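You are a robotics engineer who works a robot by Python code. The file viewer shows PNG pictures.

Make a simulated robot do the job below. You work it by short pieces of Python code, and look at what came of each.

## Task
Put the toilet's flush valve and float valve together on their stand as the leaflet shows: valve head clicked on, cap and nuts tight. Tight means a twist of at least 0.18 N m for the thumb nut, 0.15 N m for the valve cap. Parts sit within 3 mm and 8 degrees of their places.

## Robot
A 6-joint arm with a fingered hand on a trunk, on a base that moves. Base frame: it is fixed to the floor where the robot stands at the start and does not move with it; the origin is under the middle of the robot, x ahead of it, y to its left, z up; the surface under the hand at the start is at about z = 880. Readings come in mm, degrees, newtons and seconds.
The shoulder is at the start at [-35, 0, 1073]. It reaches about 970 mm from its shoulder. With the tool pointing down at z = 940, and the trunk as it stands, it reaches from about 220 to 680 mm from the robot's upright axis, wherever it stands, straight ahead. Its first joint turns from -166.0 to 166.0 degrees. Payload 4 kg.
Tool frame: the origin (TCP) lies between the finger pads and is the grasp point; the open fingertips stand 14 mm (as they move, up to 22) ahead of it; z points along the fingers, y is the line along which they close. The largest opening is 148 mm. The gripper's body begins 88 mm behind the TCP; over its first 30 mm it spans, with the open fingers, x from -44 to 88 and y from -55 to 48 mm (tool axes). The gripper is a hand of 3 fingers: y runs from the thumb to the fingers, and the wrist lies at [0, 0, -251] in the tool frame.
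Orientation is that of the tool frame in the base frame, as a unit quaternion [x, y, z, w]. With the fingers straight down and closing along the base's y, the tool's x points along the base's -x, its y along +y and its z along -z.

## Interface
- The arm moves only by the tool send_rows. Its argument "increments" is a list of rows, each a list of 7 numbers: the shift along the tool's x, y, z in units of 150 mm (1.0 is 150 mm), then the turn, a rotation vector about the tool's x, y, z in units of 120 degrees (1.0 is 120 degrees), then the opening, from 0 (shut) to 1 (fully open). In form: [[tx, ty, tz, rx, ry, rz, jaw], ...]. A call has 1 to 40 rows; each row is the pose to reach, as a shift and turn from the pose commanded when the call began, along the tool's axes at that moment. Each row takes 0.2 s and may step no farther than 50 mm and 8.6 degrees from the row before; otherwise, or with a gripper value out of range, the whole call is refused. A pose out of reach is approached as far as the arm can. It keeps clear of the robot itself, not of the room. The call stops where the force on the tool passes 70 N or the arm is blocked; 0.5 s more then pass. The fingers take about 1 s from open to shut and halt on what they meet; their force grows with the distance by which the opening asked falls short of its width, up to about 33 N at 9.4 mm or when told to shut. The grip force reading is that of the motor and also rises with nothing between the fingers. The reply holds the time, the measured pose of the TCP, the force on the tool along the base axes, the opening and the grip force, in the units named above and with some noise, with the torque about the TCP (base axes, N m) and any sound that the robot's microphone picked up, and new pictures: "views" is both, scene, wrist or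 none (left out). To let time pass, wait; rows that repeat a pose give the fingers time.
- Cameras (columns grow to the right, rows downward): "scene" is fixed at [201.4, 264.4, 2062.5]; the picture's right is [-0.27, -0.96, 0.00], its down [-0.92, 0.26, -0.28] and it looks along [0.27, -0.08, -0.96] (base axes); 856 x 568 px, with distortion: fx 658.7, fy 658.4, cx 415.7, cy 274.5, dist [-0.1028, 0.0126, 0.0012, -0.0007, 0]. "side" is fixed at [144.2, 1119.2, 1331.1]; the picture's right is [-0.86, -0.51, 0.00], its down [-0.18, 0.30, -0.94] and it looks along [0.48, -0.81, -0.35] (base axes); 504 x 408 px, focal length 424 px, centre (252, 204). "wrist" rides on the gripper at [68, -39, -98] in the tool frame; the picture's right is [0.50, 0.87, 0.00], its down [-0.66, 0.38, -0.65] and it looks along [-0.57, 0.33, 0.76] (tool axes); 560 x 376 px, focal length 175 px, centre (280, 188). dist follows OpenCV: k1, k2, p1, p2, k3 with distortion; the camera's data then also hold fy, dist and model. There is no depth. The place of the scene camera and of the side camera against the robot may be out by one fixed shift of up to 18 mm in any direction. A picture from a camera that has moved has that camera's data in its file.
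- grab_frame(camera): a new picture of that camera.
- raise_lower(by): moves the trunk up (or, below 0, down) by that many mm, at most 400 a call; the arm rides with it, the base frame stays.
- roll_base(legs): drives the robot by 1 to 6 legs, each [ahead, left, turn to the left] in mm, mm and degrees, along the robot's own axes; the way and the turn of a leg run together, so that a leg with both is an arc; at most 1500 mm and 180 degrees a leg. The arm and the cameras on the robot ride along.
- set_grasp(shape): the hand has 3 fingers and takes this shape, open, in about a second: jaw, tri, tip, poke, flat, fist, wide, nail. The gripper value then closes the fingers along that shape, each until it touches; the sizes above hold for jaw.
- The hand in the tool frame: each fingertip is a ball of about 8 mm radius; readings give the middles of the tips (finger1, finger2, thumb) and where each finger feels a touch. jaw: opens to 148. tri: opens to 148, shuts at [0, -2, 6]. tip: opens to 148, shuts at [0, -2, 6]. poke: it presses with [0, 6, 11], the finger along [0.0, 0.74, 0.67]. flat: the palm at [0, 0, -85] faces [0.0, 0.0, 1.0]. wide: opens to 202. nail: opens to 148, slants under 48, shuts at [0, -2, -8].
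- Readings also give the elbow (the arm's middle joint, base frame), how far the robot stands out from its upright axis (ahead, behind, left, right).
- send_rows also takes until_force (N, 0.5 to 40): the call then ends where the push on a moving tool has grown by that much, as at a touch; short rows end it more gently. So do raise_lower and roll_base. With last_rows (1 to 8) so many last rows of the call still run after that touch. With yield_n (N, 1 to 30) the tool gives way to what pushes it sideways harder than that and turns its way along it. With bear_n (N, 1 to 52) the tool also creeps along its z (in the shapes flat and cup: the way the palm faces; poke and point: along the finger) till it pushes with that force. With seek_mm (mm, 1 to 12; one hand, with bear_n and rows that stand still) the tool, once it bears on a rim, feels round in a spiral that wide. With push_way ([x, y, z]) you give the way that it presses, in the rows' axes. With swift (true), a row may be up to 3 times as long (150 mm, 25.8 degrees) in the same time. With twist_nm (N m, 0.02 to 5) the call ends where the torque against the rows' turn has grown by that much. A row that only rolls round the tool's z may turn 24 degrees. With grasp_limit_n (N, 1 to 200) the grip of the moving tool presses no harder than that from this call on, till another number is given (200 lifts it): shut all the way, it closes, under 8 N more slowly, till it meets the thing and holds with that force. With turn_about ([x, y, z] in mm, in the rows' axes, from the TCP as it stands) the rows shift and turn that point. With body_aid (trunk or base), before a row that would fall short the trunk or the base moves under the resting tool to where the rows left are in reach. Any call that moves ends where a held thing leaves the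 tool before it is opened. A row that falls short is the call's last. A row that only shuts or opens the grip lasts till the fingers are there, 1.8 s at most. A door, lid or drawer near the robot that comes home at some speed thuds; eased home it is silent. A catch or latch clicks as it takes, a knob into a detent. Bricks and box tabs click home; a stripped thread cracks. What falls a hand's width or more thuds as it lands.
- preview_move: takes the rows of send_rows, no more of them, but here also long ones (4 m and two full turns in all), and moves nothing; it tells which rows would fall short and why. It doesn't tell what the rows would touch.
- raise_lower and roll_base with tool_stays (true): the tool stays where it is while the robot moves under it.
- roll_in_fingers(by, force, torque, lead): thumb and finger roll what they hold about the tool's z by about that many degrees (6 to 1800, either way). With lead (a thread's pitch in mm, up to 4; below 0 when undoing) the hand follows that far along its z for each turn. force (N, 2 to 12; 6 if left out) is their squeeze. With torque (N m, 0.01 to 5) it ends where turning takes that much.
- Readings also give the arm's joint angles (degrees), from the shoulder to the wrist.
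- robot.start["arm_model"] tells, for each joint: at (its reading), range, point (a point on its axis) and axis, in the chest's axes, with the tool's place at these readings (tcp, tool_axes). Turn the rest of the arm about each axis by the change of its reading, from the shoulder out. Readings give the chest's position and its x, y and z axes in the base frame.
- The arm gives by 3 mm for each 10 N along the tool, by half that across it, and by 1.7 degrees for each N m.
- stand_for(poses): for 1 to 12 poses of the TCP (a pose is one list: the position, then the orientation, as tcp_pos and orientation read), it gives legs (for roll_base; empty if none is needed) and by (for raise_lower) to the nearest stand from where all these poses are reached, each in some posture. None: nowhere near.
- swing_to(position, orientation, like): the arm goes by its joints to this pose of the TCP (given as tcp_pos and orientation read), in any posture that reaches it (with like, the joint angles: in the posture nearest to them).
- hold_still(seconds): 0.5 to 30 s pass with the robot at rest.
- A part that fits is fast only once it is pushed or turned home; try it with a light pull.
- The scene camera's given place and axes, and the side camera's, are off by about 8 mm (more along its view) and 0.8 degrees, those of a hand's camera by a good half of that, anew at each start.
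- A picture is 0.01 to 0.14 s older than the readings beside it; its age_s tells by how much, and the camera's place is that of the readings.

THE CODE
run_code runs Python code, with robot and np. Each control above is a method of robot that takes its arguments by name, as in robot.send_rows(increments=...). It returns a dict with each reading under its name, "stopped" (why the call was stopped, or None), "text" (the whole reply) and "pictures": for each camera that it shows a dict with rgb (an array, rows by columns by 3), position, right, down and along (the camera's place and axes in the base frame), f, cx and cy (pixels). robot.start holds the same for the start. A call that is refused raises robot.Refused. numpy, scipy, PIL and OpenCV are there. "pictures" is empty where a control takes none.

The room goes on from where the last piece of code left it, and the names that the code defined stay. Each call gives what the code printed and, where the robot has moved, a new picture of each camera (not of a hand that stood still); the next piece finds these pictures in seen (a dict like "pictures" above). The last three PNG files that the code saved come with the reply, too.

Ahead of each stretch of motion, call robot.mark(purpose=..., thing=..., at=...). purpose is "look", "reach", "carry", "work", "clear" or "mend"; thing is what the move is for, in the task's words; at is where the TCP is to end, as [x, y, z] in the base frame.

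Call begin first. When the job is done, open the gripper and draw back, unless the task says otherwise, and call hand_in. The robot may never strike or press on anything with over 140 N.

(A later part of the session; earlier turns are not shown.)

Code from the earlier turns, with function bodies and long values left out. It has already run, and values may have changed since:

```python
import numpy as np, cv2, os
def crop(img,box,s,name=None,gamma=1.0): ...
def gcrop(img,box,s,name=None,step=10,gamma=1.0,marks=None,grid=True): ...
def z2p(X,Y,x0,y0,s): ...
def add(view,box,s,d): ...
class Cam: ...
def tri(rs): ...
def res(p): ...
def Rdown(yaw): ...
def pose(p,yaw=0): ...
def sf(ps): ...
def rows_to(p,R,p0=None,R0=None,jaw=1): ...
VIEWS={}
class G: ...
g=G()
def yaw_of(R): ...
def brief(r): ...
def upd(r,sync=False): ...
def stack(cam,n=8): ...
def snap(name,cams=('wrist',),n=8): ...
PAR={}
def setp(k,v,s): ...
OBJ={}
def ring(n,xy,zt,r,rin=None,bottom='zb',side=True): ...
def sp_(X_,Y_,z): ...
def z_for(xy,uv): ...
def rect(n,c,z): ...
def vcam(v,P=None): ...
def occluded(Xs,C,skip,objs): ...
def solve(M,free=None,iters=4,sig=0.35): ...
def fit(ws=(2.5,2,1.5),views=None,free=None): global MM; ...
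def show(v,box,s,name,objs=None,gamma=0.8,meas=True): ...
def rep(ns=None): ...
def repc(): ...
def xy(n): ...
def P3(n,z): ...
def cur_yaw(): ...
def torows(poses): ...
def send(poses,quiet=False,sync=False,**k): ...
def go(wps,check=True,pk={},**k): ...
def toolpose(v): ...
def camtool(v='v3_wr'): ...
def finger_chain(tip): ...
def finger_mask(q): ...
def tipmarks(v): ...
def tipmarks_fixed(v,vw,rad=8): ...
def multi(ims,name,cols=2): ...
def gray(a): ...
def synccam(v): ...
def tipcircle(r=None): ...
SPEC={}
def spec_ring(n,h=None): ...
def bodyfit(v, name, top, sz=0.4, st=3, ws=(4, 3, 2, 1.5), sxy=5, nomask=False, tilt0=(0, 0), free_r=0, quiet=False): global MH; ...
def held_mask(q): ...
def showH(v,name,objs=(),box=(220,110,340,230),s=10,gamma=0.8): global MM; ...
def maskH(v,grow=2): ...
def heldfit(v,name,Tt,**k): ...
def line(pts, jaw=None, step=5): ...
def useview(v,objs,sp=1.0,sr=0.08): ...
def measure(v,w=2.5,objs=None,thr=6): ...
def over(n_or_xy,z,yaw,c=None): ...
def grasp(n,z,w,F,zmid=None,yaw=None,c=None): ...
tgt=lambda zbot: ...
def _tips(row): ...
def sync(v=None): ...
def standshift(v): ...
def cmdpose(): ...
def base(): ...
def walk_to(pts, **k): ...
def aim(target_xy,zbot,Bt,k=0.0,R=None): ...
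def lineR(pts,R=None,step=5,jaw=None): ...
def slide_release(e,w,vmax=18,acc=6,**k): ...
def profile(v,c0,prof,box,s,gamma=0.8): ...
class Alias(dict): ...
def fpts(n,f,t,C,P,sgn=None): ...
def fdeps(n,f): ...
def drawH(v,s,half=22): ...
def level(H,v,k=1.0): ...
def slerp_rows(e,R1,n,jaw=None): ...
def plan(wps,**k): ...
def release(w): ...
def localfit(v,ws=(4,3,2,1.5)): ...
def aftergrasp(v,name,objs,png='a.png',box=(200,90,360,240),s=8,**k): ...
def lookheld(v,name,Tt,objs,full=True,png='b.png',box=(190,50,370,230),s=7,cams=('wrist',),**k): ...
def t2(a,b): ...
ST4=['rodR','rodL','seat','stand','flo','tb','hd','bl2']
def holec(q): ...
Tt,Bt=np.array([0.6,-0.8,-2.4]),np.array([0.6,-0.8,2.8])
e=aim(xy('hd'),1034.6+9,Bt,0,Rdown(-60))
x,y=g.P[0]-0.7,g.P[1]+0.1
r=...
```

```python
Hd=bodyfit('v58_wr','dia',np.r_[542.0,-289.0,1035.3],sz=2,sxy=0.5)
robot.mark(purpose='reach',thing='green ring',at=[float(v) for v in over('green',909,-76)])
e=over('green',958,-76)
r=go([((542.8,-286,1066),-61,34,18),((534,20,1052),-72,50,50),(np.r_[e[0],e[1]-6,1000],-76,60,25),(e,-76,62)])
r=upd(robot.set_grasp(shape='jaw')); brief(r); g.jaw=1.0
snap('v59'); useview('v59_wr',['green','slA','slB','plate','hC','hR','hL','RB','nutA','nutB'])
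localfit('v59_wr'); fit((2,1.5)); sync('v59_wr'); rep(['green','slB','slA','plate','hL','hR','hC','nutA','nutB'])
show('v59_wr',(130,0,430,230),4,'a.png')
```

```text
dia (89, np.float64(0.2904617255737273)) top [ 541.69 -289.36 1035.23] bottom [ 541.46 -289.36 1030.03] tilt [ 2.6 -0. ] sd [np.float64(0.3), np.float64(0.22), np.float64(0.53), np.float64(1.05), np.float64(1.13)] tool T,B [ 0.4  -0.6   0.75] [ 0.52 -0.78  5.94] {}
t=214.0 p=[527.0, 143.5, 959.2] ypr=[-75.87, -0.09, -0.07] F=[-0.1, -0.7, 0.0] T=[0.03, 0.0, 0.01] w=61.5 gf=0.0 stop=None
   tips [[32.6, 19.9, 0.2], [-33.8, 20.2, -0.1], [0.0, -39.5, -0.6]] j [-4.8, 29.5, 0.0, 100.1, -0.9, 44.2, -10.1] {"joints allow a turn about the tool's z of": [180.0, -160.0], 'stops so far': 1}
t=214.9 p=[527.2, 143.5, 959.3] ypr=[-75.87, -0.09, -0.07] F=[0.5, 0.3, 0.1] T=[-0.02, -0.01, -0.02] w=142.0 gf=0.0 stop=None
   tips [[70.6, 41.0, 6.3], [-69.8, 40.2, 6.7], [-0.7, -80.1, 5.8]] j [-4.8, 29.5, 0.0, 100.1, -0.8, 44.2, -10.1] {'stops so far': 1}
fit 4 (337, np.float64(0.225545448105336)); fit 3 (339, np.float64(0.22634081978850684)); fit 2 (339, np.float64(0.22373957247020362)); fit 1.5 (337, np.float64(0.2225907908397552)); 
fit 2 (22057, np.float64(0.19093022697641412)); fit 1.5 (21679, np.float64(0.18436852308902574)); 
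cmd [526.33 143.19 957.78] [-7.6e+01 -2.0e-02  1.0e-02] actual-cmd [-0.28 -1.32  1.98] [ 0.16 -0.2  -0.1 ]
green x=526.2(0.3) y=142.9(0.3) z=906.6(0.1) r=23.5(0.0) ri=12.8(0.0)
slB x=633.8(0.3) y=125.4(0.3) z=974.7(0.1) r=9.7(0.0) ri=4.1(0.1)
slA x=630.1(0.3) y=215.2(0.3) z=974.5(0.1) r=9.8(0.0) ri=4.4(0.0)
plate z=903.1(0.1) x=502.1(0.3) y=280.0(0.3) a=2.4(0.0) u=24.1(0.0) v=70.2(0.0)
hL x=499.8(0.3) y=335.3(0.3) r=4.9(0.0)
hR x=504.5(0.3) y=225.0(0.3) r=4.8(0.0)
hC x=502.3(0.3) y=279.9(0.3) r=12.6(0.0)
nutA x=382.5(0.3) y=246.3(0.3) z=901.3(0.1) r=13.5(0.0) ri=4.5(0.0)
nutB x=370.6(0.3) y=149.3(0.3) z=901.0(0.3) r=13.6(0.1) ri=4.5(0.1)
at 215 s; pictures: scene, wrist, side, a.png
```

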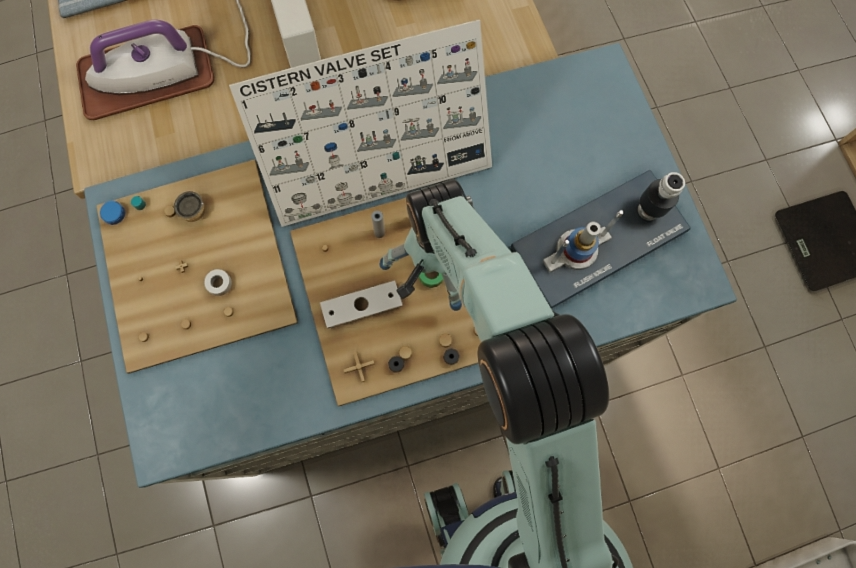

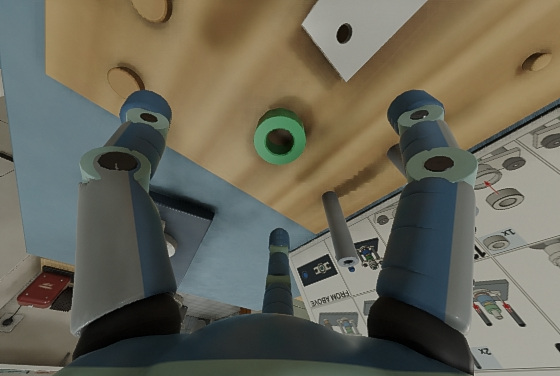

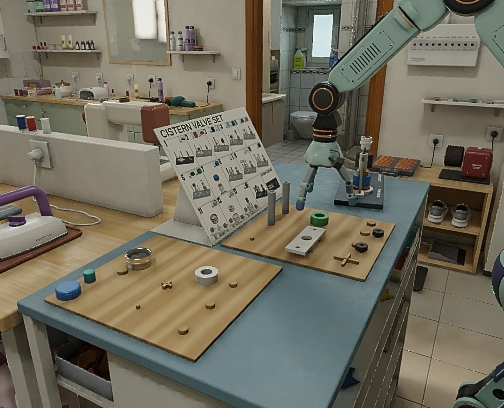

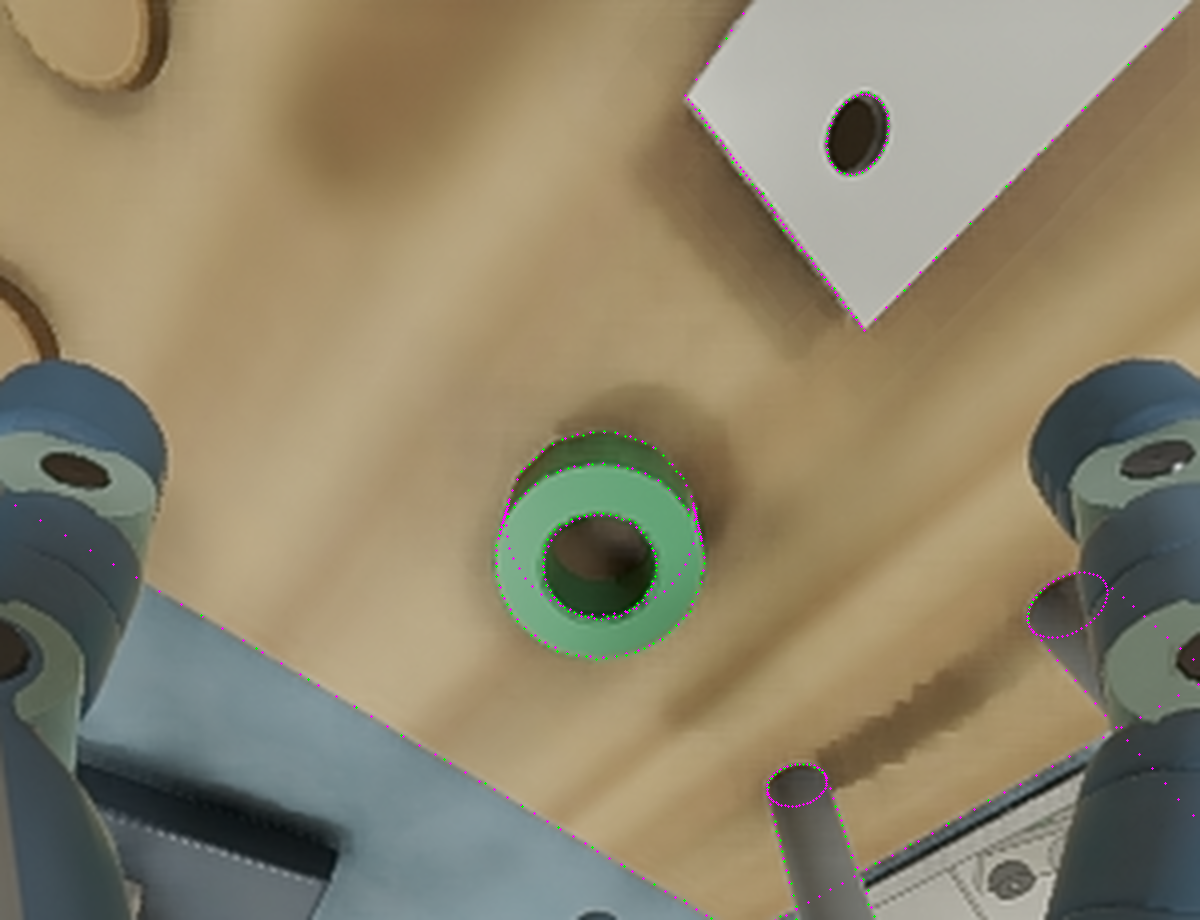

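```python
spec_ring('green')
e=over('green',907.5,-76)+[0.1,0.4,0]; R_=Rdown(-76)
ps=[(np.r_[e[:2],z],R_,w/148,-76) for z,w in ((956,118),(952,88),(946,62),(938,60),(929,60),(920,60),(913,60),(909,60),(907.5,60),(907.5,0))]
r=send(ps,grasp_limit_n=12)
H=aftergrasp('v60','green',['slA','slB','RB','plate','hR'])
```

```text
t=218.0 p=[527.3, 142.0, 906.6] ypr=[-75.87, -0.09, -0.07] F=[0.0, 0.8, -1.0] T=[0.01, 0.01, -0.01] w=44.1 gf=12.1 stop=None
   tips [[24.6, 13.6, 5.5], [-23.7, 13.8, 6.4], [0.2, -31.0, 5.3]] j [-4.7, 34.9, 0.0, 100.9, -0.9, 38.0, -10.1] {'touch': [[19.1, 11.6, 4.6], [-20.2, 9.7, 5.0], [-0.6, -24.9, 4.6]], "joints allow a turn about the tool's z of": [180.0, -160.0], 'stops so far': 1}
fit 3 (188, np.float64(0.2259529532627102)); fit 2 (185, np.float64(0.19232547514681197)); fit 1.5 (180, np.float64(0.19136805299752707)); 
green (124, np.float64(0.2763233329996114)) top [523.96 140.95 906.93] bottom [524.45 140.97 886.08] tilt [-1.3 -0.1] sd [np.float64(0.12), np.float64(0.13), np.float64(0.22), np.float64(0.5), np.float64(0.52)] tool T,B [ 0.44 -2.08  0.31] [ 0.39 -1.65 21.16] {}
cmd [526.69 143.31 907.37] [-7.599e+01  1.000e-02 -0.000e+00] actual-cmd [-0.61 -2.28 -0.12] [ 0.2  -0.18 -0.07]
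[[24.0, 13.0, 5.1], [-24.1, 14.0, 6.1], [0.1, -31.1, 5.0]]
at 218 s; pictures: scene, wrist, side, a.png
```

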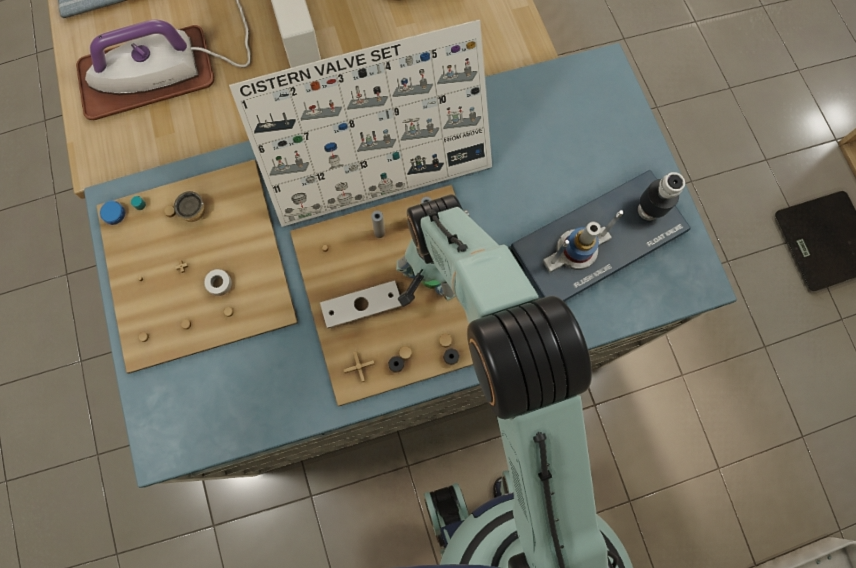

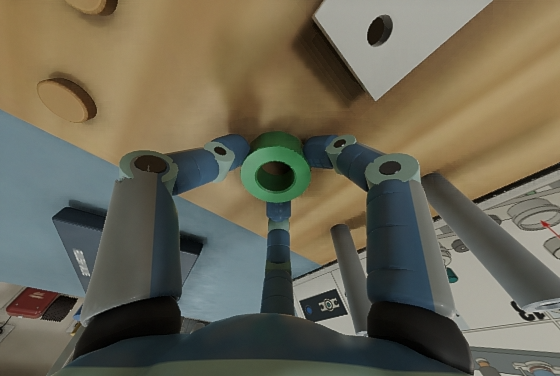

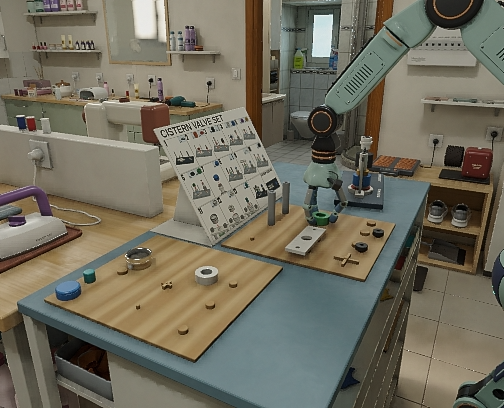

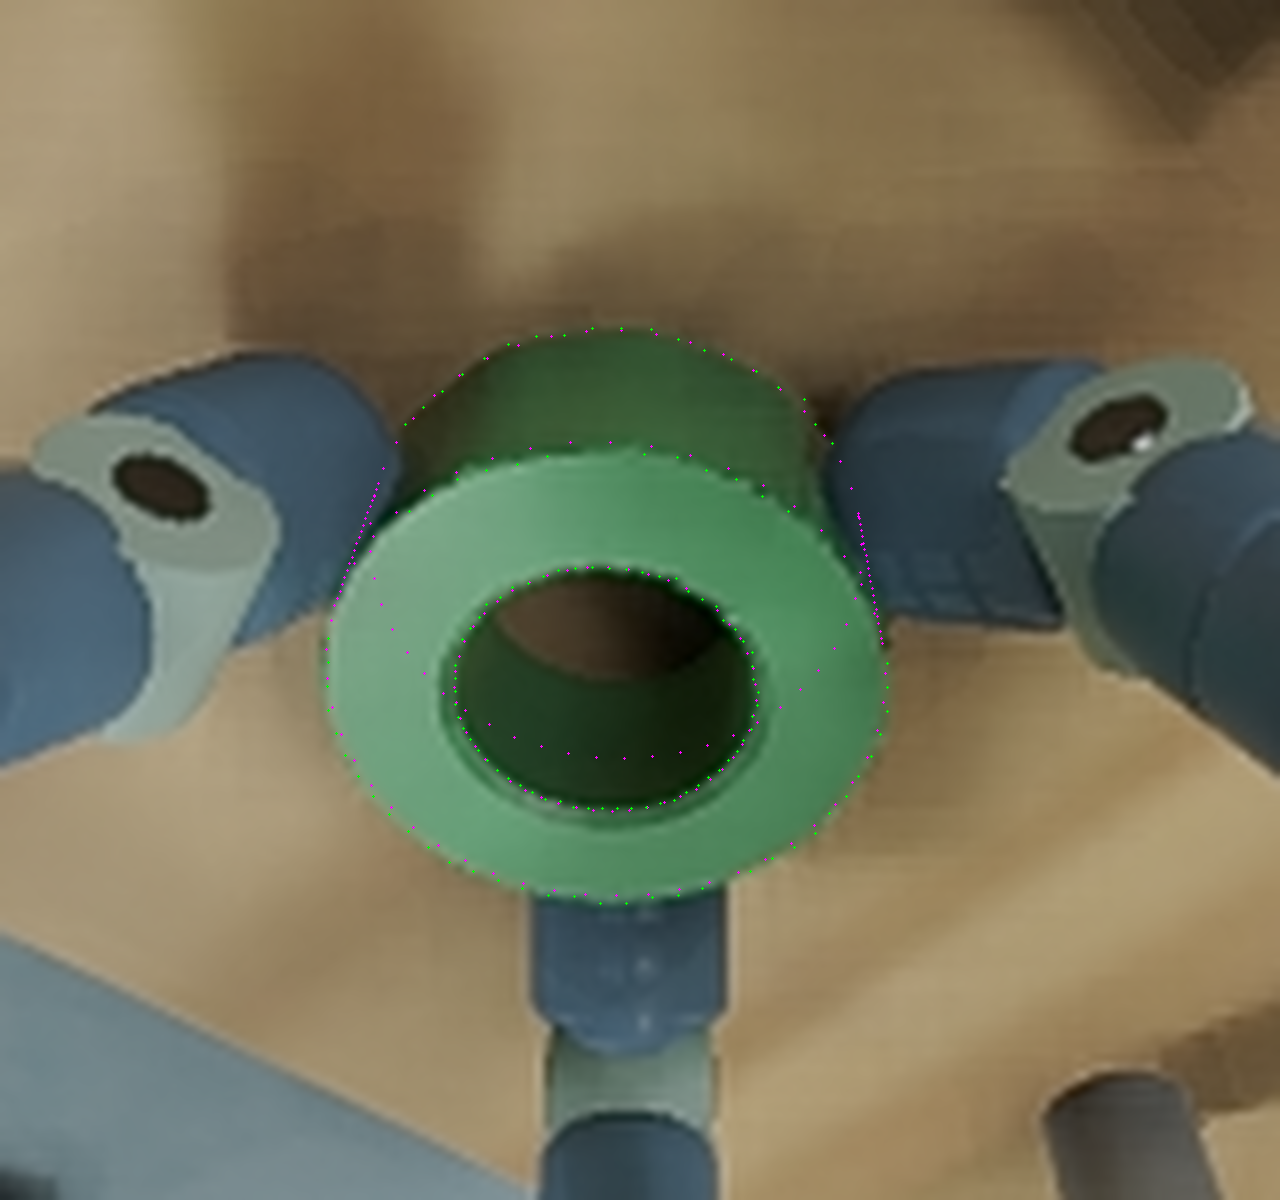

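```python
Tt,Bt=H['Tt'].copy(),H['Bt'].copy()
e=aim(xy('tb'),1017.5+18,Bt,0,Rdown(-76))+[0.8,0.8,0]
robot.mark(purpose='carry',thing='green ring',at=[float(e[0]),float(e[1]),984.5])
r=go([((526.7,143,960),-76,0,25),((518,40,1072),-76,0,45),(np.r_[e[0]+1,e[1]+8,1078],-76,0,18),(e,-76,0)])
H=lookheld('v61','green',Tt,ST4)
print(xy('tb'),PAR['tb.z'])
```

```text
t=221.0 p=[504.8, -127.0, 1056.1] ypr=[-75.87, -0.09, -0.07] F=[1.3, -1.0, 0.0] T=[0.01, 0.01, 0.01] w=43.5 gf=12.2 stop=None
   tips [[22.6, 14.3, 5.3], [-23.7, 13.8, 6.4], [0.3, -30.5, 5.1]] j [25.5, 26.3, 0.0, 88.0, 3.1, 60.1, -42.4] {'touch': [[17.8, 10.7, 5.6], [-20.6, 10.5, 6.6], [-0.7, -25.0, 5.7]], "joints allow a turn about the tool's z of": [210.0, -130.0], 'stops so far': 1}
fit 4 (347, np.float64(0.233821560922528)); fit 3 (345, np.float64(0.22459165679912235)); fit 2 (345, np.float64(0.2014942323657196)); fit 1.5 (339, np.float64(0.1945482437322979)); 
fit 2 (22615, np.float64(0.18996689404700148)); fit 1.5 (22218, np.float64(0.18411891626377)); 
cmd [ 503.57 -127.95 1056.6 ] [-7.601e+01  1.000e-02 -1.000e-02] actual-cmd [-0.72 -0.57  0.02] [ 0.08 -0.16 -0.09]
green (118, np.float64(0.283698863953623)) top [ 501.23 -128.54 1056.72] bottom [ 501.53 -128.74 1035.86] tilt [-0.8  0.5] sd [np.float64(0.11), np.float64(0.12), np.float64(0.19), np.float64(0.44), np.float64(0.43)] tool T,B [ 0.37 -1.58 -0.11] [ 0.16 -1.38 20.75] {}
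[ 501.0302812  -128.89399797] 1017.0445806623674
at 221 s; pictures: scene, wrist, side, b.png
```

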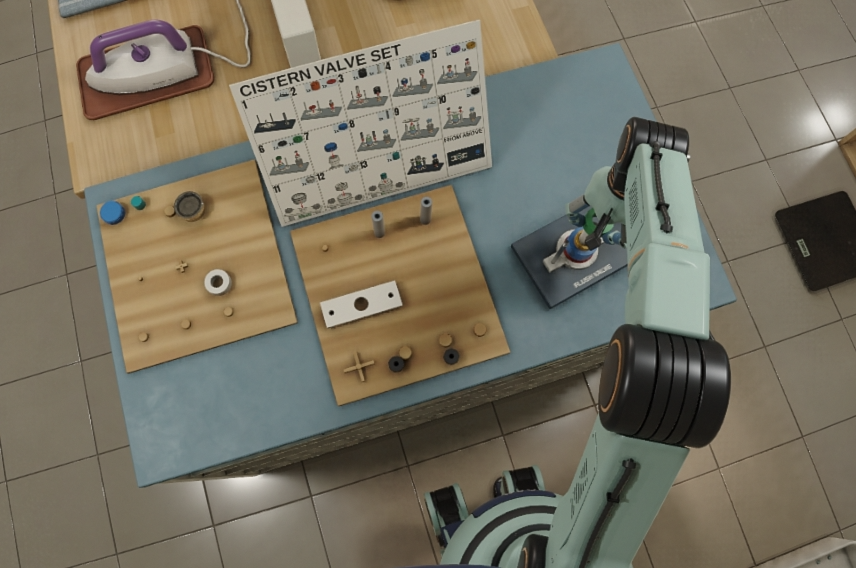

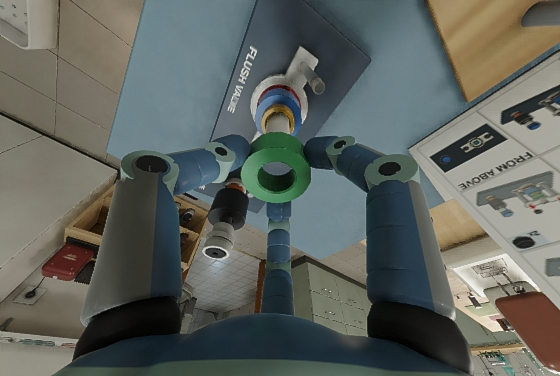

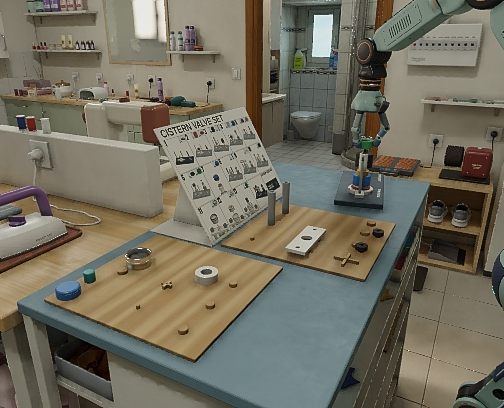

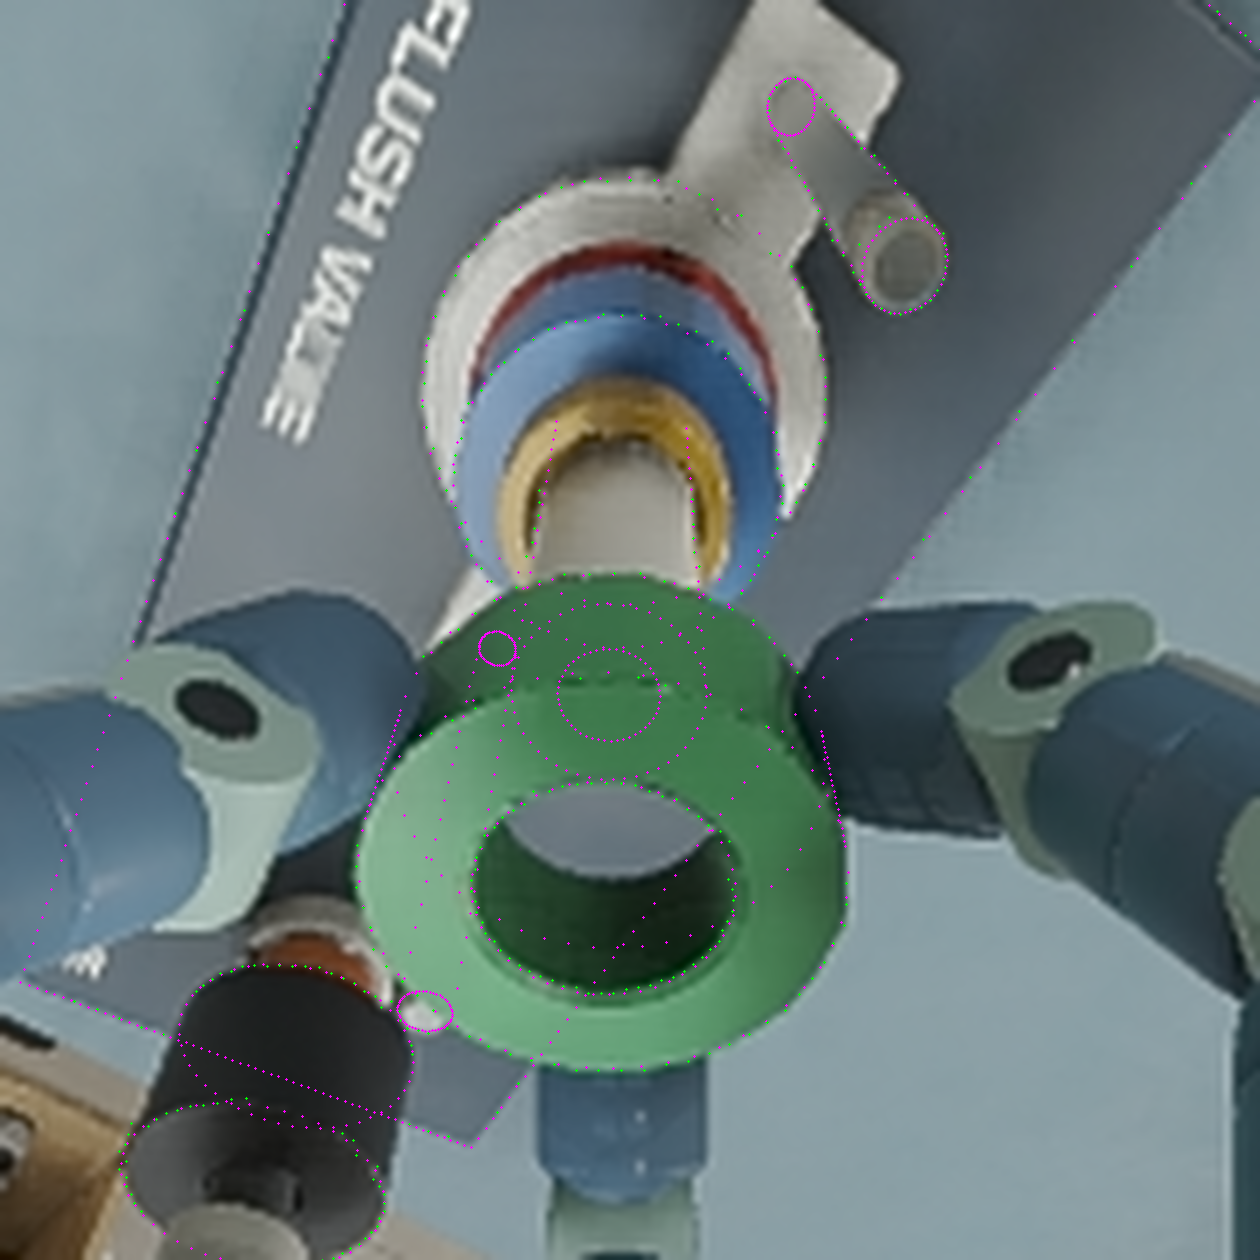

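```python
Tt,Bt=H['Tt'].copy(),H['Bt'].copy()
x,y=g.P[0]-0.3,g.P[1]-0.1
r=send(lineR([(x,y,1003+20.8)],step=4.5),until_force=4)
if not r['stopped']:
    r=slide_release((x+0.2,y+0.2,962.3+20.8+0.8),56)
snap('v62'); useview('v62_wr',['rodR','rodL','seat','stand','flo','tb']); localfit('v62_wr'); sync('v62_wr')
profile('v62_wr',xy('tb'),[(23.5,962.3),(23.5,983.2),(26.3,949.4)],(220,110,340,230),8).save('a.png')
```

```text
t=223.1 p=[502.3, -128.8, 1024.1] ypr=[-75.87, -0.09, -0.07] F=[-0.5, -0.4, -0.5] T=[0.02, -0.01, 0.02] w=43.5 gf=12.0 stop=None
   tips [[22.6, 14.3, 5.3], [-23.7, 13.8, 6.4], [0.3, -30.5, 5.1]] j [25.5, 28.5, 0.0, 90.0, 3.2, 55.8, -42.6] {'touch': [[17.1, 10.4, 5.9], [-21.1, 10.4, 5.6], [-0.7, -25.3, 5.3]], "joints allow a turn about the tool's z of": [210.0, -130.0], 'stops so far': 1}
t=225.3 p=[503.7, -128.2, 985.3] ypr=[-75.87, -0.09, -0.07] F=[-0.2, 0.1, -0.2] T=[0.0, -0.01, -0.01] w=57.2 gf=0.0 stop=None
   tips [[31.7, 18.0, 5.6], [-30.8, 18.0, 6.3], [-0.4, -36.3, 5.0]] j [25.2, 31.6, 0.0, 91.8, 3.4, 50.9, -42.7] {"joints allow a turn about the tool's z of": [210.0, -130.0], 'stops so far': 1}
fit 4 (269, np.float64(0.3198625625201682)); fit 3 (271, np.float64(0.2802274632916889)); fit 2 (259, np.float64(0.25677756741958313)); fit 1.5 (251, np.float64(0.24550996821519683)); 
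cmd [ 503.5  -127.91  984.22] [-7.6e+01 -0.0e+00  1.0e-02] actual-cmd [-0.67 -1.39  1.02] [ 0.13 -0.15 -0.13]
at 225 s; pictures: scene, wrist, side, a.png
```

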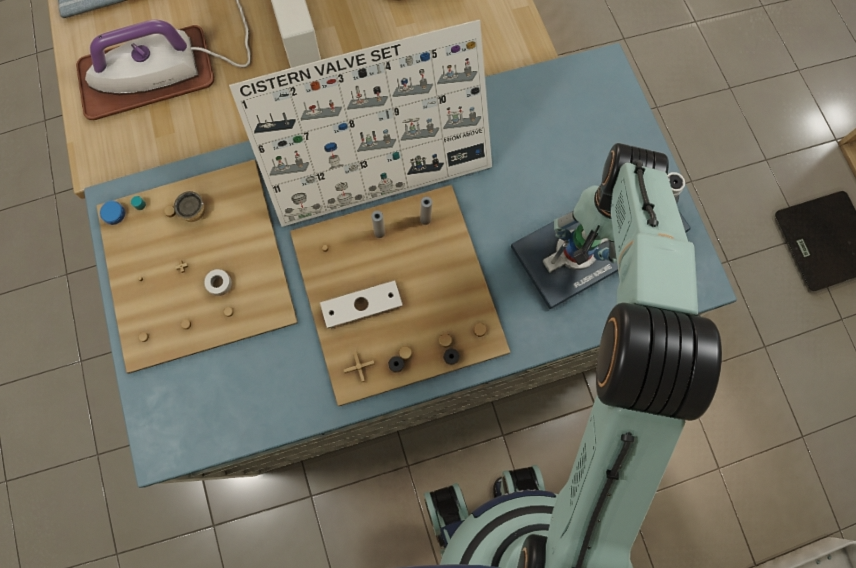

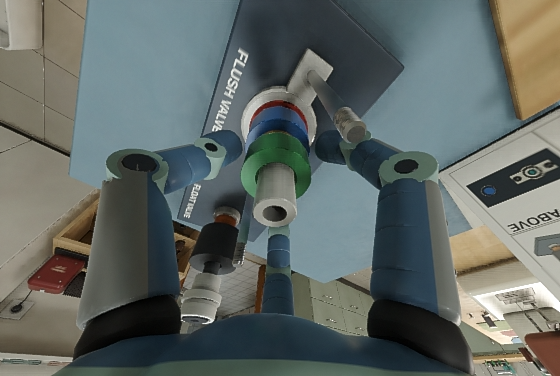

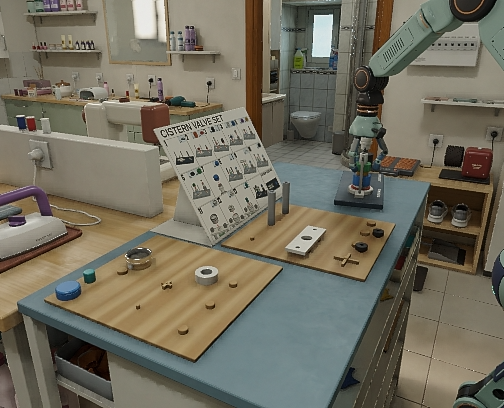

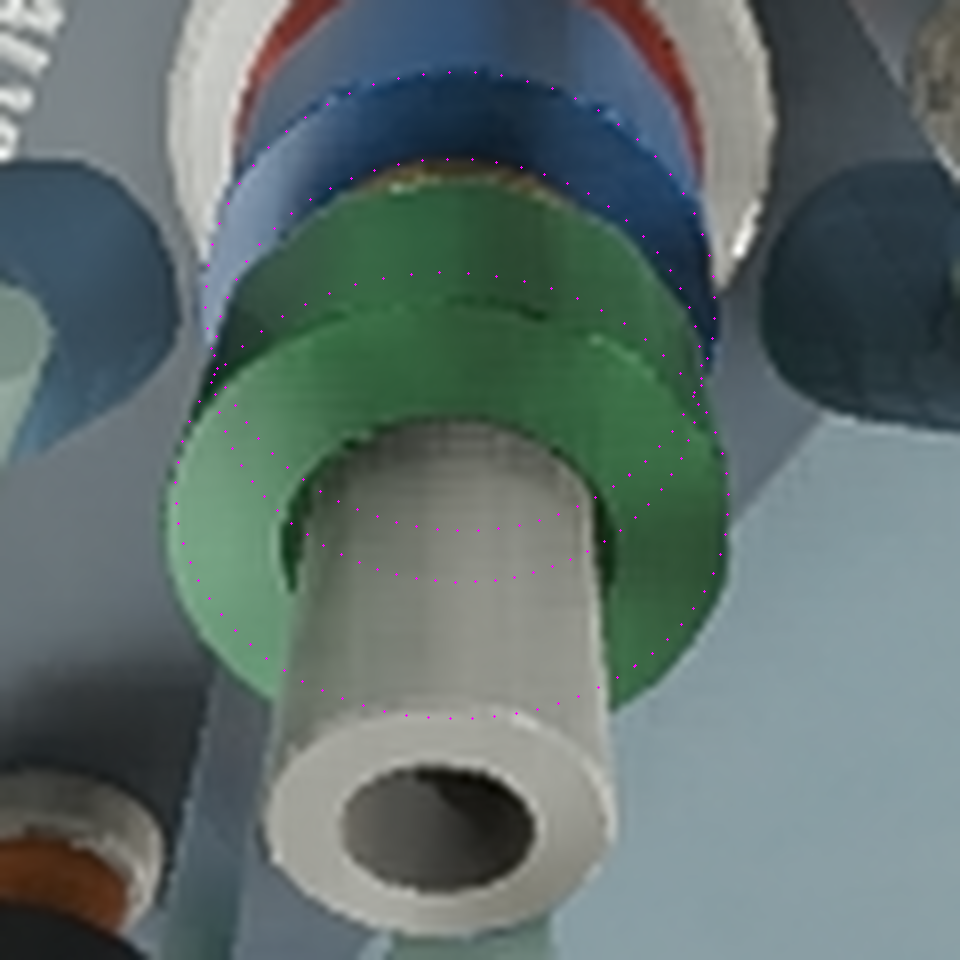

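```python
Hg=bodyfit('v62_wr','green',np.r_[xy('tb'),985.5],sz=4,sxy=1.0,nomask=True)
showH('v62_wr','a.png',box=(220,110,340,230),s=8)
Hy=bodyfit('v49_wr','yellow',np.r_[xy('tb'),962.5],sz=4,sxy=1.0,nomask=True)
Hy=bodyfit('v61_wr','yellow',np.r_[xy('tb'),962.5],sz=4,sxy=1.0,nomask=True)
snap('v62',('side',),n=3)
q=stack('side',8); c=vcam('v0_si'); uv=c.proj(np.array([[*xy('tb'),965]]))[0]; print(uv)
gcrop(q['rgb'],(int(uv[0])-25,int(uv[1])-30,int(uv[0])+25,int(uv[1])+30),16,'b.png',gamma=0.7,grid=False)
```

```text
green (116, np.float64(0.356443314050902)) top [ 501.09 -128.84  987.33] bottom [ 500.76 -129.12  966.47] tilt [0.9 0.7] sd [np.float64(0.11), np.float64(0.12), np.float64(0.24), np.float64(0.42), np.float64(0.42)] tool T,B [ 0.86 -1.58 -2.09] [ 0.74 -2.01 18.76] {}
yellow (106, np.float64(0.2098830273238301)) top [ 499.62 -128.08  965.62] bottom [ 499.84 -128.18  952.76] tilt [-1.   0.4] sd [np.float64(0.14), np.float64(0.15), np.float64(0.36), np.float64(0.58), np.float64(0.56)] tool T,B [1.83 1.22 3.64] [ 1.71  1.47 16.49] {}
yellow (100, np.float64(0.32331132190697576)) top [ 500.2  -128.7   963.22] bottom [ 500.3  -128.8   950.36] tilt [-0.4  0.5] sd [np.float64(0.23), np.float64(0.26), np.float64(1.1), np.float64(0.95), np.float64(0.99)] tool T,B [ 0.69 -2.81 93.39] [  0.59  -2.77 106.25] {}
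[361.92558636 169.67979107]
at 225 s; pictures: a.png, b.png
```

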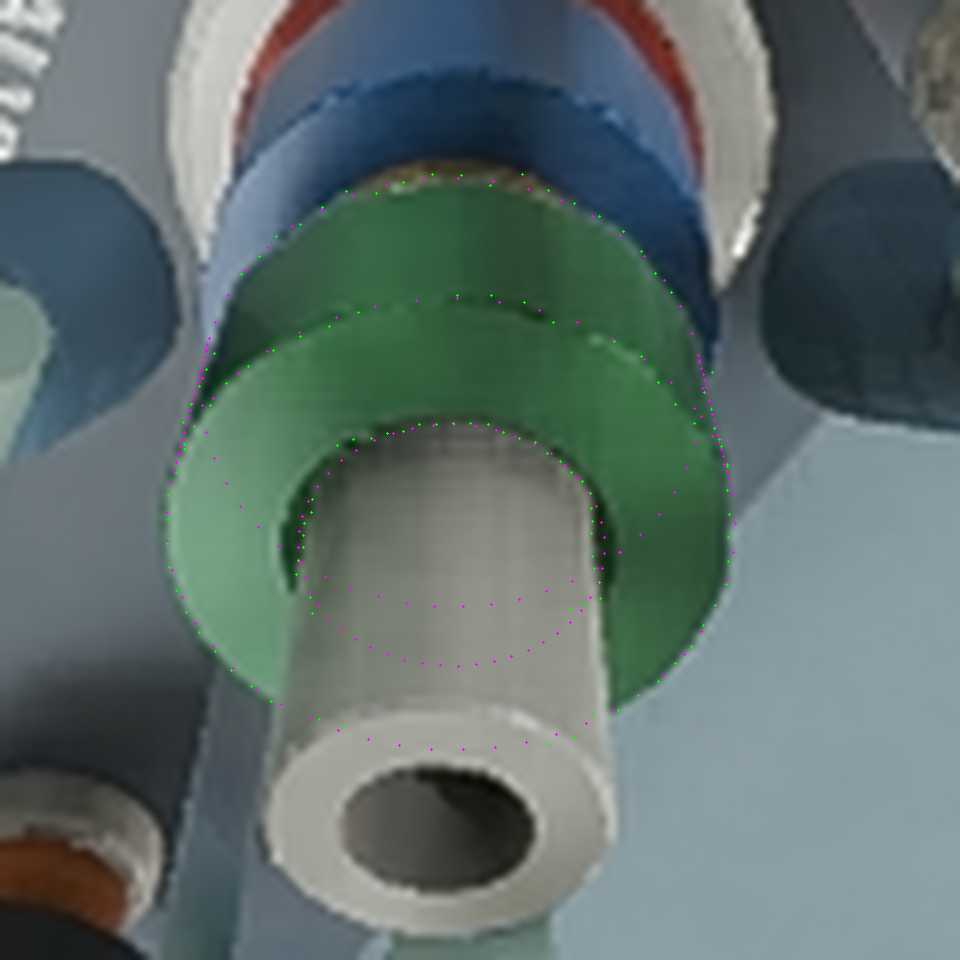

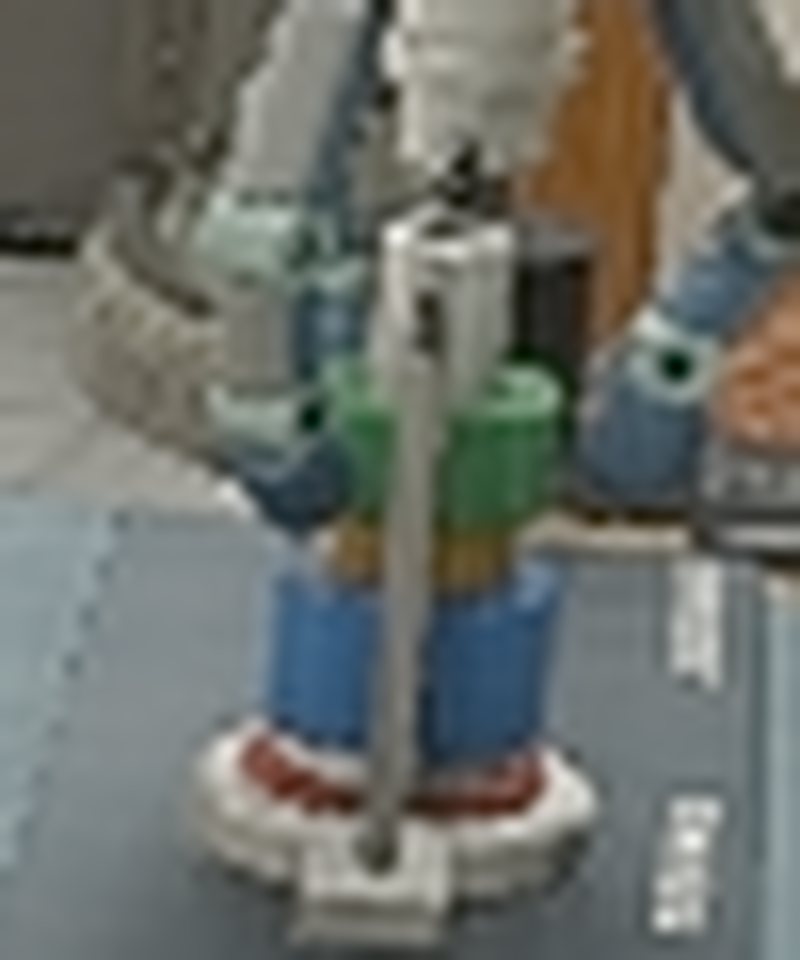

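```python
print(SPEC['blue'],SPEC['tube'],SPEC['red'])
for v in ('v47_wr','v48_wr','v49_wr','v62_wr'):
    Hb=bodyfit(v,'blue',np.r_[xy('tb'),951],sz=4,sxy=1.0,st=0.5,nomask=True)
rep(['seal','seat','tb','bl2','rodL','rodR','blue','tube','red','slA'])
c=vcam('v0_si'); th=np.linspace(0,6.28,40); c0=xy('tb')
mk=[c.proj(np.c_[c0[0]+r_*np.cos(th),c0[1]+r_*np.sin(th),np.full(40,z)]) for r_,z in [(23.5,987),(23.5,966),(26,952),(26,921),(11.8,1017)]]
gcrop(q['rgb'],(int(uv[0])-25,int(uv[1])-30,int(uv[0])+25,int(uv[1])+30),16,'b.png',gamma=0.7,grid=False,marks=mk)
```

```text
{'F': [('circ', 0, np.float64(26.490012556398252), 'all'), ('circ', np.float64(29.098937237423115), np.float64(26.490012556398252), 'near'), ('sil', np.float64(29.098937237423115), 0, np.float64(26.490012556398252)), ('circ', 0, np.float64(12.6785211000228), 'all')], 'h': np.float64(29.098937237423115)} {'F': [('circ', 0, 11.8, 'all'), ('circ', 0, 6.4, 'all'), ('sil', np.float64(95.67378998327888), 0, 11.8), ('circ', np.float64(97.67378998327888), 22.5, 'far'), ('circ', np.float64(102.67378998327888), 22.5, 'near')], 'h': np.float64(103.67378998327888)} {'F': [('circ', 0, 28.7, 'far'), ('circ', 3.3, 28.7, 'near')], 'h': 3.3}
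blue (113, np.float64(0.2623657127999109)) top [ 500.53 -128.71  951.39] bottom [ 500.38 -128.68  922.29] tilt [ 0.3 -0.1] sd [np.float64(0.16), np.float64(0.16), np.float64(0.65), np.float64(0.34), np.float64(0.33)] tool T,B [  3.66   4.16 104.67] [  3.8    4.1  133.77] {}
blue (122, np.float64(0.35770966878879473)) top [ 500.41 -128.69  951.26] bottom [ 500.45 -128.71  922.17] tilt [-0.1  0. ] sd [np.float64(0.15), np.float64(0.16), np.float64(0.56), np.float64(0.34), np.float64(0.31)] tool T,B [ 1.85  0.75 70.67] [ 1.86  0.96 99.77] {}
blue (90, np.float64(0.33488137657764194)) top [ 500.34 -128.44  951.41] bottom [ 500.27 -128.33  922.32] tilt [ 0.2 -0.2] sd [np.float64(0.14), np.float64(0.13), np.float64(0.32), np.float64(0.33), np.float64(0.28)] tool T,B [ 1.33  1.91 17.84] [ 1.51  2.01 46.94] {}
blue (87, np.float64(0.31507421018839804)) top [ 500.4  -128.25  952.48] bottom [ 500.18 -128.03  923.38] tilt [ 0.4 -0.4] sd [np.float64(0.13), np.float64(0.13), np.float64(0.39), np.float64(0.31), np.float64(0.29)] tool T,B [ 1.7  -2.18 32.75] [ 2.04 -2.4  61.85] {}
seal x=501.3(0.3) y=-128.8(0.3) z=910.5(0.3) r=29.0(0.1)
seat x=501.6(0.0) y=-129.0(0.0)
tb x=501.0(0.3) y=-128.9(0.3) z=1017.0(0.3) r=11.8(0.0) ri=6.2(0.1) zf=920.0(3.0)
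bl2 x=501.0(0.3) y=-129.1(0.3) z=950.4(0.3) r=26.6(0.1) zl=921.0(1.0)
rodL x=487.9(0.3) y=-75.4(0.3) z=1024.1(0.3) r=3.8(0.0)
rodR x=515.0(0.3) y=-182.2(0.3) z=1022.0(0.2) r=3.9(0.0)
blue x=579.9(0.3) y=293.1(0.3) z=914.7(0.1) r=26.5(0.0) ri=12.7(0.0)
tube x=433.0(0.3) y=110.0(0.3) z=989.2(0.2) r=11.8(0.0) ri=6.4(0.0) zf=894.1(0.4) rf=22.4(0.1)
red x=395.8(0.3) y=310.7(0.3) z=896.8(0.2) r=28.6(0.1) ri=4.9(0.1) zl=896.8(0.5)
slA x=630.1(0.3) y=215.2(0.3) z=974.6(0.1) r=9.8(0.0) ri=4.4(0.0)
at 225 s; pictures: b.png
```

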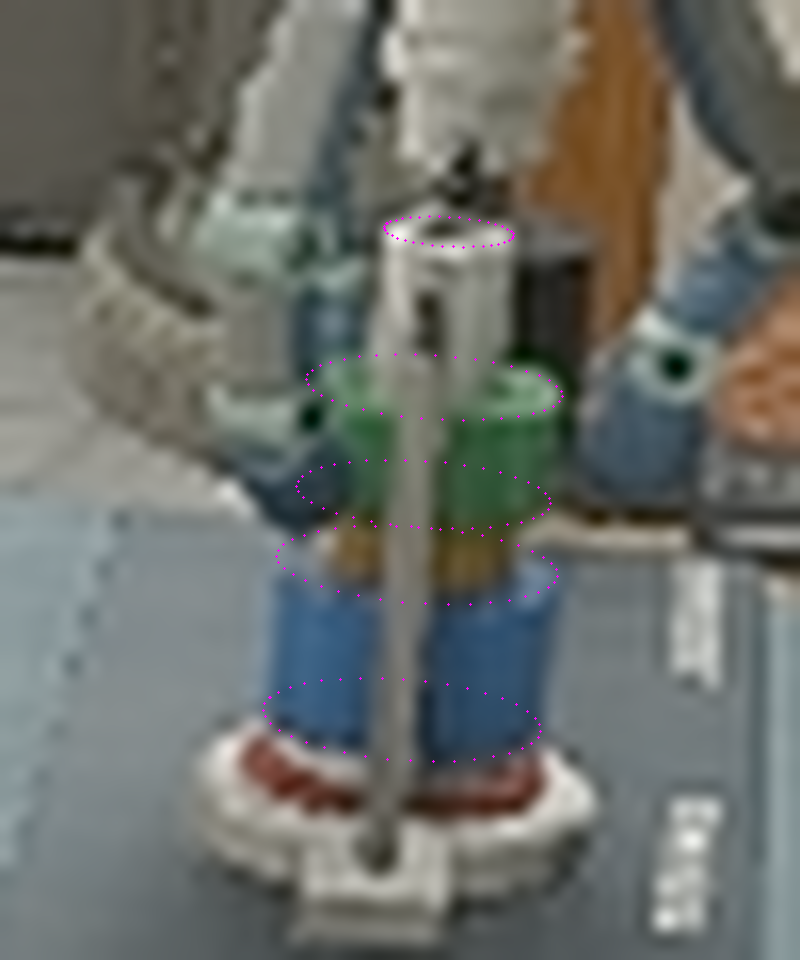

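```python
robot.mark(purpose='clear',thing='green ring',at=[503.4,-127.9,1068.0])
r=go([((503.4,-127.9,1068),-76,56)])
robot.mark(purpose='reach',thing='valve cap',at=[799.0,700.0,904.0])
walk_to([(12,950),(75,1025),(290,1025)])
```

```text
t=227.0 p=[503.5, -128.8, 1069.0] ypr=[-75.87, -0.09, -0.07] F=[0.6, -0.2, 0.2] T=[0.01, 0.01, 0.0] w=56.9 gf=0.1 stop=None
   tips [[31.7, 18.0, 5.6], [-30.8, 18.0, 6.3], [-0.4, -36.3, 5.0]] j [25.6, 25.6, 0.0, 87.2, 3.0, 61.6, -42.4] {"joints allow a turn about the tool's z of": [210.0, -130.0], 'stops so far': 1}
t=237.5 p=[777.4, 791.2, 1069.2] ypr=[-77.57, -0.02, -0.16] F=[0.1, 0.3, -1.0] T=[0.02, 0.0, 0.0] w=56.9 gf=0.1 stop=None
   tips [[31.7, 18.0, 5.6], [-30.8, 18.0, 6.3], [-0.4, -36.3, 5.0]] j [25.6, 25.6, 0.0, 87.2, 3.0, 61.6, -42.4] {'stops so far': 1}
base [ 308.2 1046.2   -3.1] [-295.0, 21.0]
at 238 s; pictures: scene, wrist, side
```

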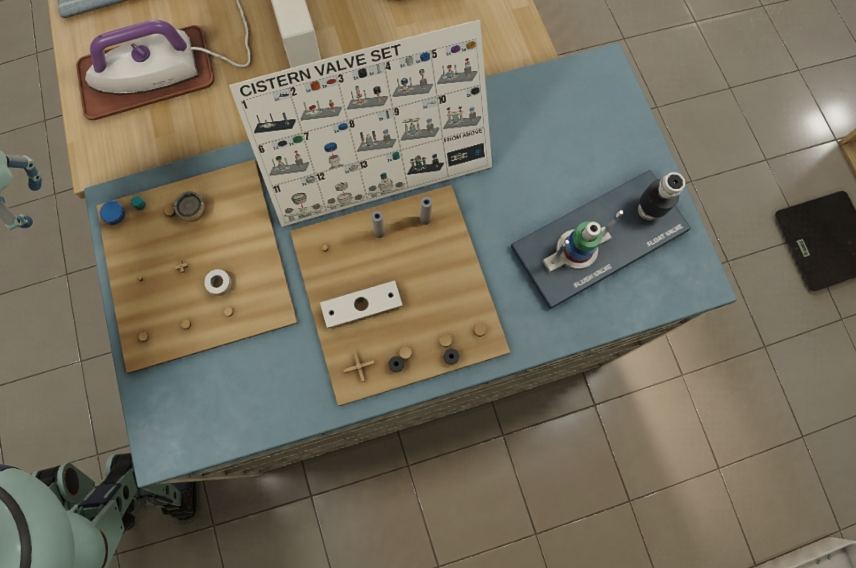

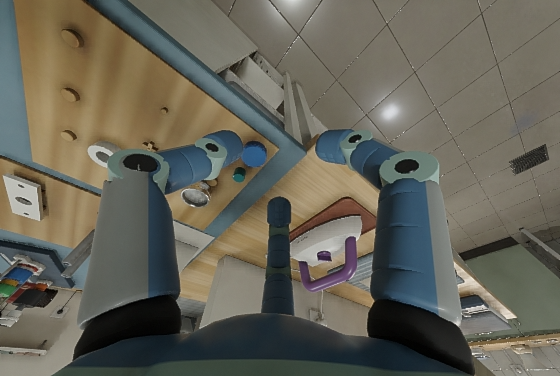

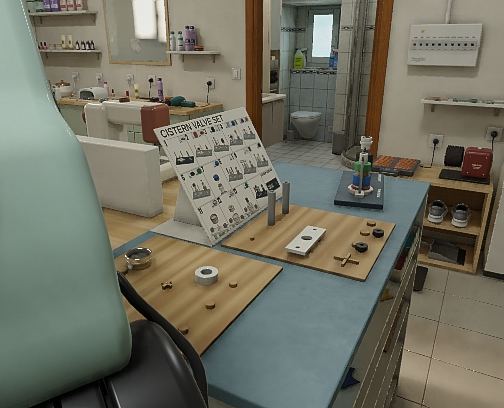

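```python
e=over('cap',950,-54)
r=go([(np.r_[e[0]-2,e[1]+8,985],-56,58,30),(e,-54,58)])
snap('v63'); useview('v63_wr',['cap','teal','bezel','wring','LB'])
localfit('v63_wr'); fit((2,1.5)); sync('v63_wr'); rep(['cap','teal','bezel','wring'])
show('v63_wr',(140,60,340,230),6,'a.png')
gcrop(VIEWS['v63_wr']['rgb'],(140,60,340,230),6,'b.png',gamma=0.7,grid=False)
print(OBJ['cap'],OBJ['teal'],OBJ['bezel'])
```

```text
t=239.6 p=[799.1, 699.6, 952.1] ypr=[-53.9, -0.0, 0.26] F=[-0.2, -0.5, -0.5] T=[0.02, 0.01, 0.02] w=58.4 gf=0.0 stop=None
   tips [[32.0, 17.5, 6.1], [-31.5, 18.7, 5.9], [-0.2, -36.9, 5.4]] j [31.8, 44.0, 0.0, 74.7, 4.1, 56.1, -73.1] {"joints allow a turn about the tool's z of": [240.0, -100.0], 'stops so far': 1}
fit 4 (154, np.float64(0.2357574723330686)); fit 3 (154, np.float64(0.2145347286728756)); fit 2 (150, np.float64(0.1965015613877641)); fit 1.5 (148, np.float64(0.19229069442697688)); 
fit 2 (23040, np.float64(0.1909884738139095)); fit 1.5 (22631, np.float64(0.18455574782762793)); 
cmd [799.17 699.93 950.25] [-5.399e+01  1.000e-02  0.000e+00] actual-cmd [-0.38 -1.65  1.19] [ 0.05 -0.07  0.19]
cap x=799.0(0.4) y=699.9(0.4) z=901.6(0.1) r=21.6(0.1)
teal x=804.2(0.4) y=647.1(0.4) z=906.1(0.1) r=10.5(0.0)
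bezel x=769.1(0.7) y=551.0(0.8) z=912.1(0.4) r=26.4(0.5)
wring x=609.6(0.3) y=524.6(0.3) z=902.9(0.1) r=22.8(0.0) ri=11.6(0.0)
{'F': [('circ', 'cap.z', 'cap.r', 'all'), ('circ', 'zb', 'cap.r', 'near'), ('sil', 'zb', 'cap.z', 'cap.r')], 'solid': [('zb', 'cap.z', 'cap.r')]} {'F': [('circ', 'teal.z', 'teal.r', 'all'), ('circ', 'zb', 'teal.r', 'near'), ('sil', 'zb', 'teal.z', 'teal.r')], 'solid': [('zb', 'teal.z', 'teal.r')]} {'F': [('circ', 'bezel.z', 'bezel.r', 'all')], 'solid': [('zb', 'bezel.z', 'bezel.r')]}
at 240 s; pictures: scene, wrist, side, a.png, b.png
```

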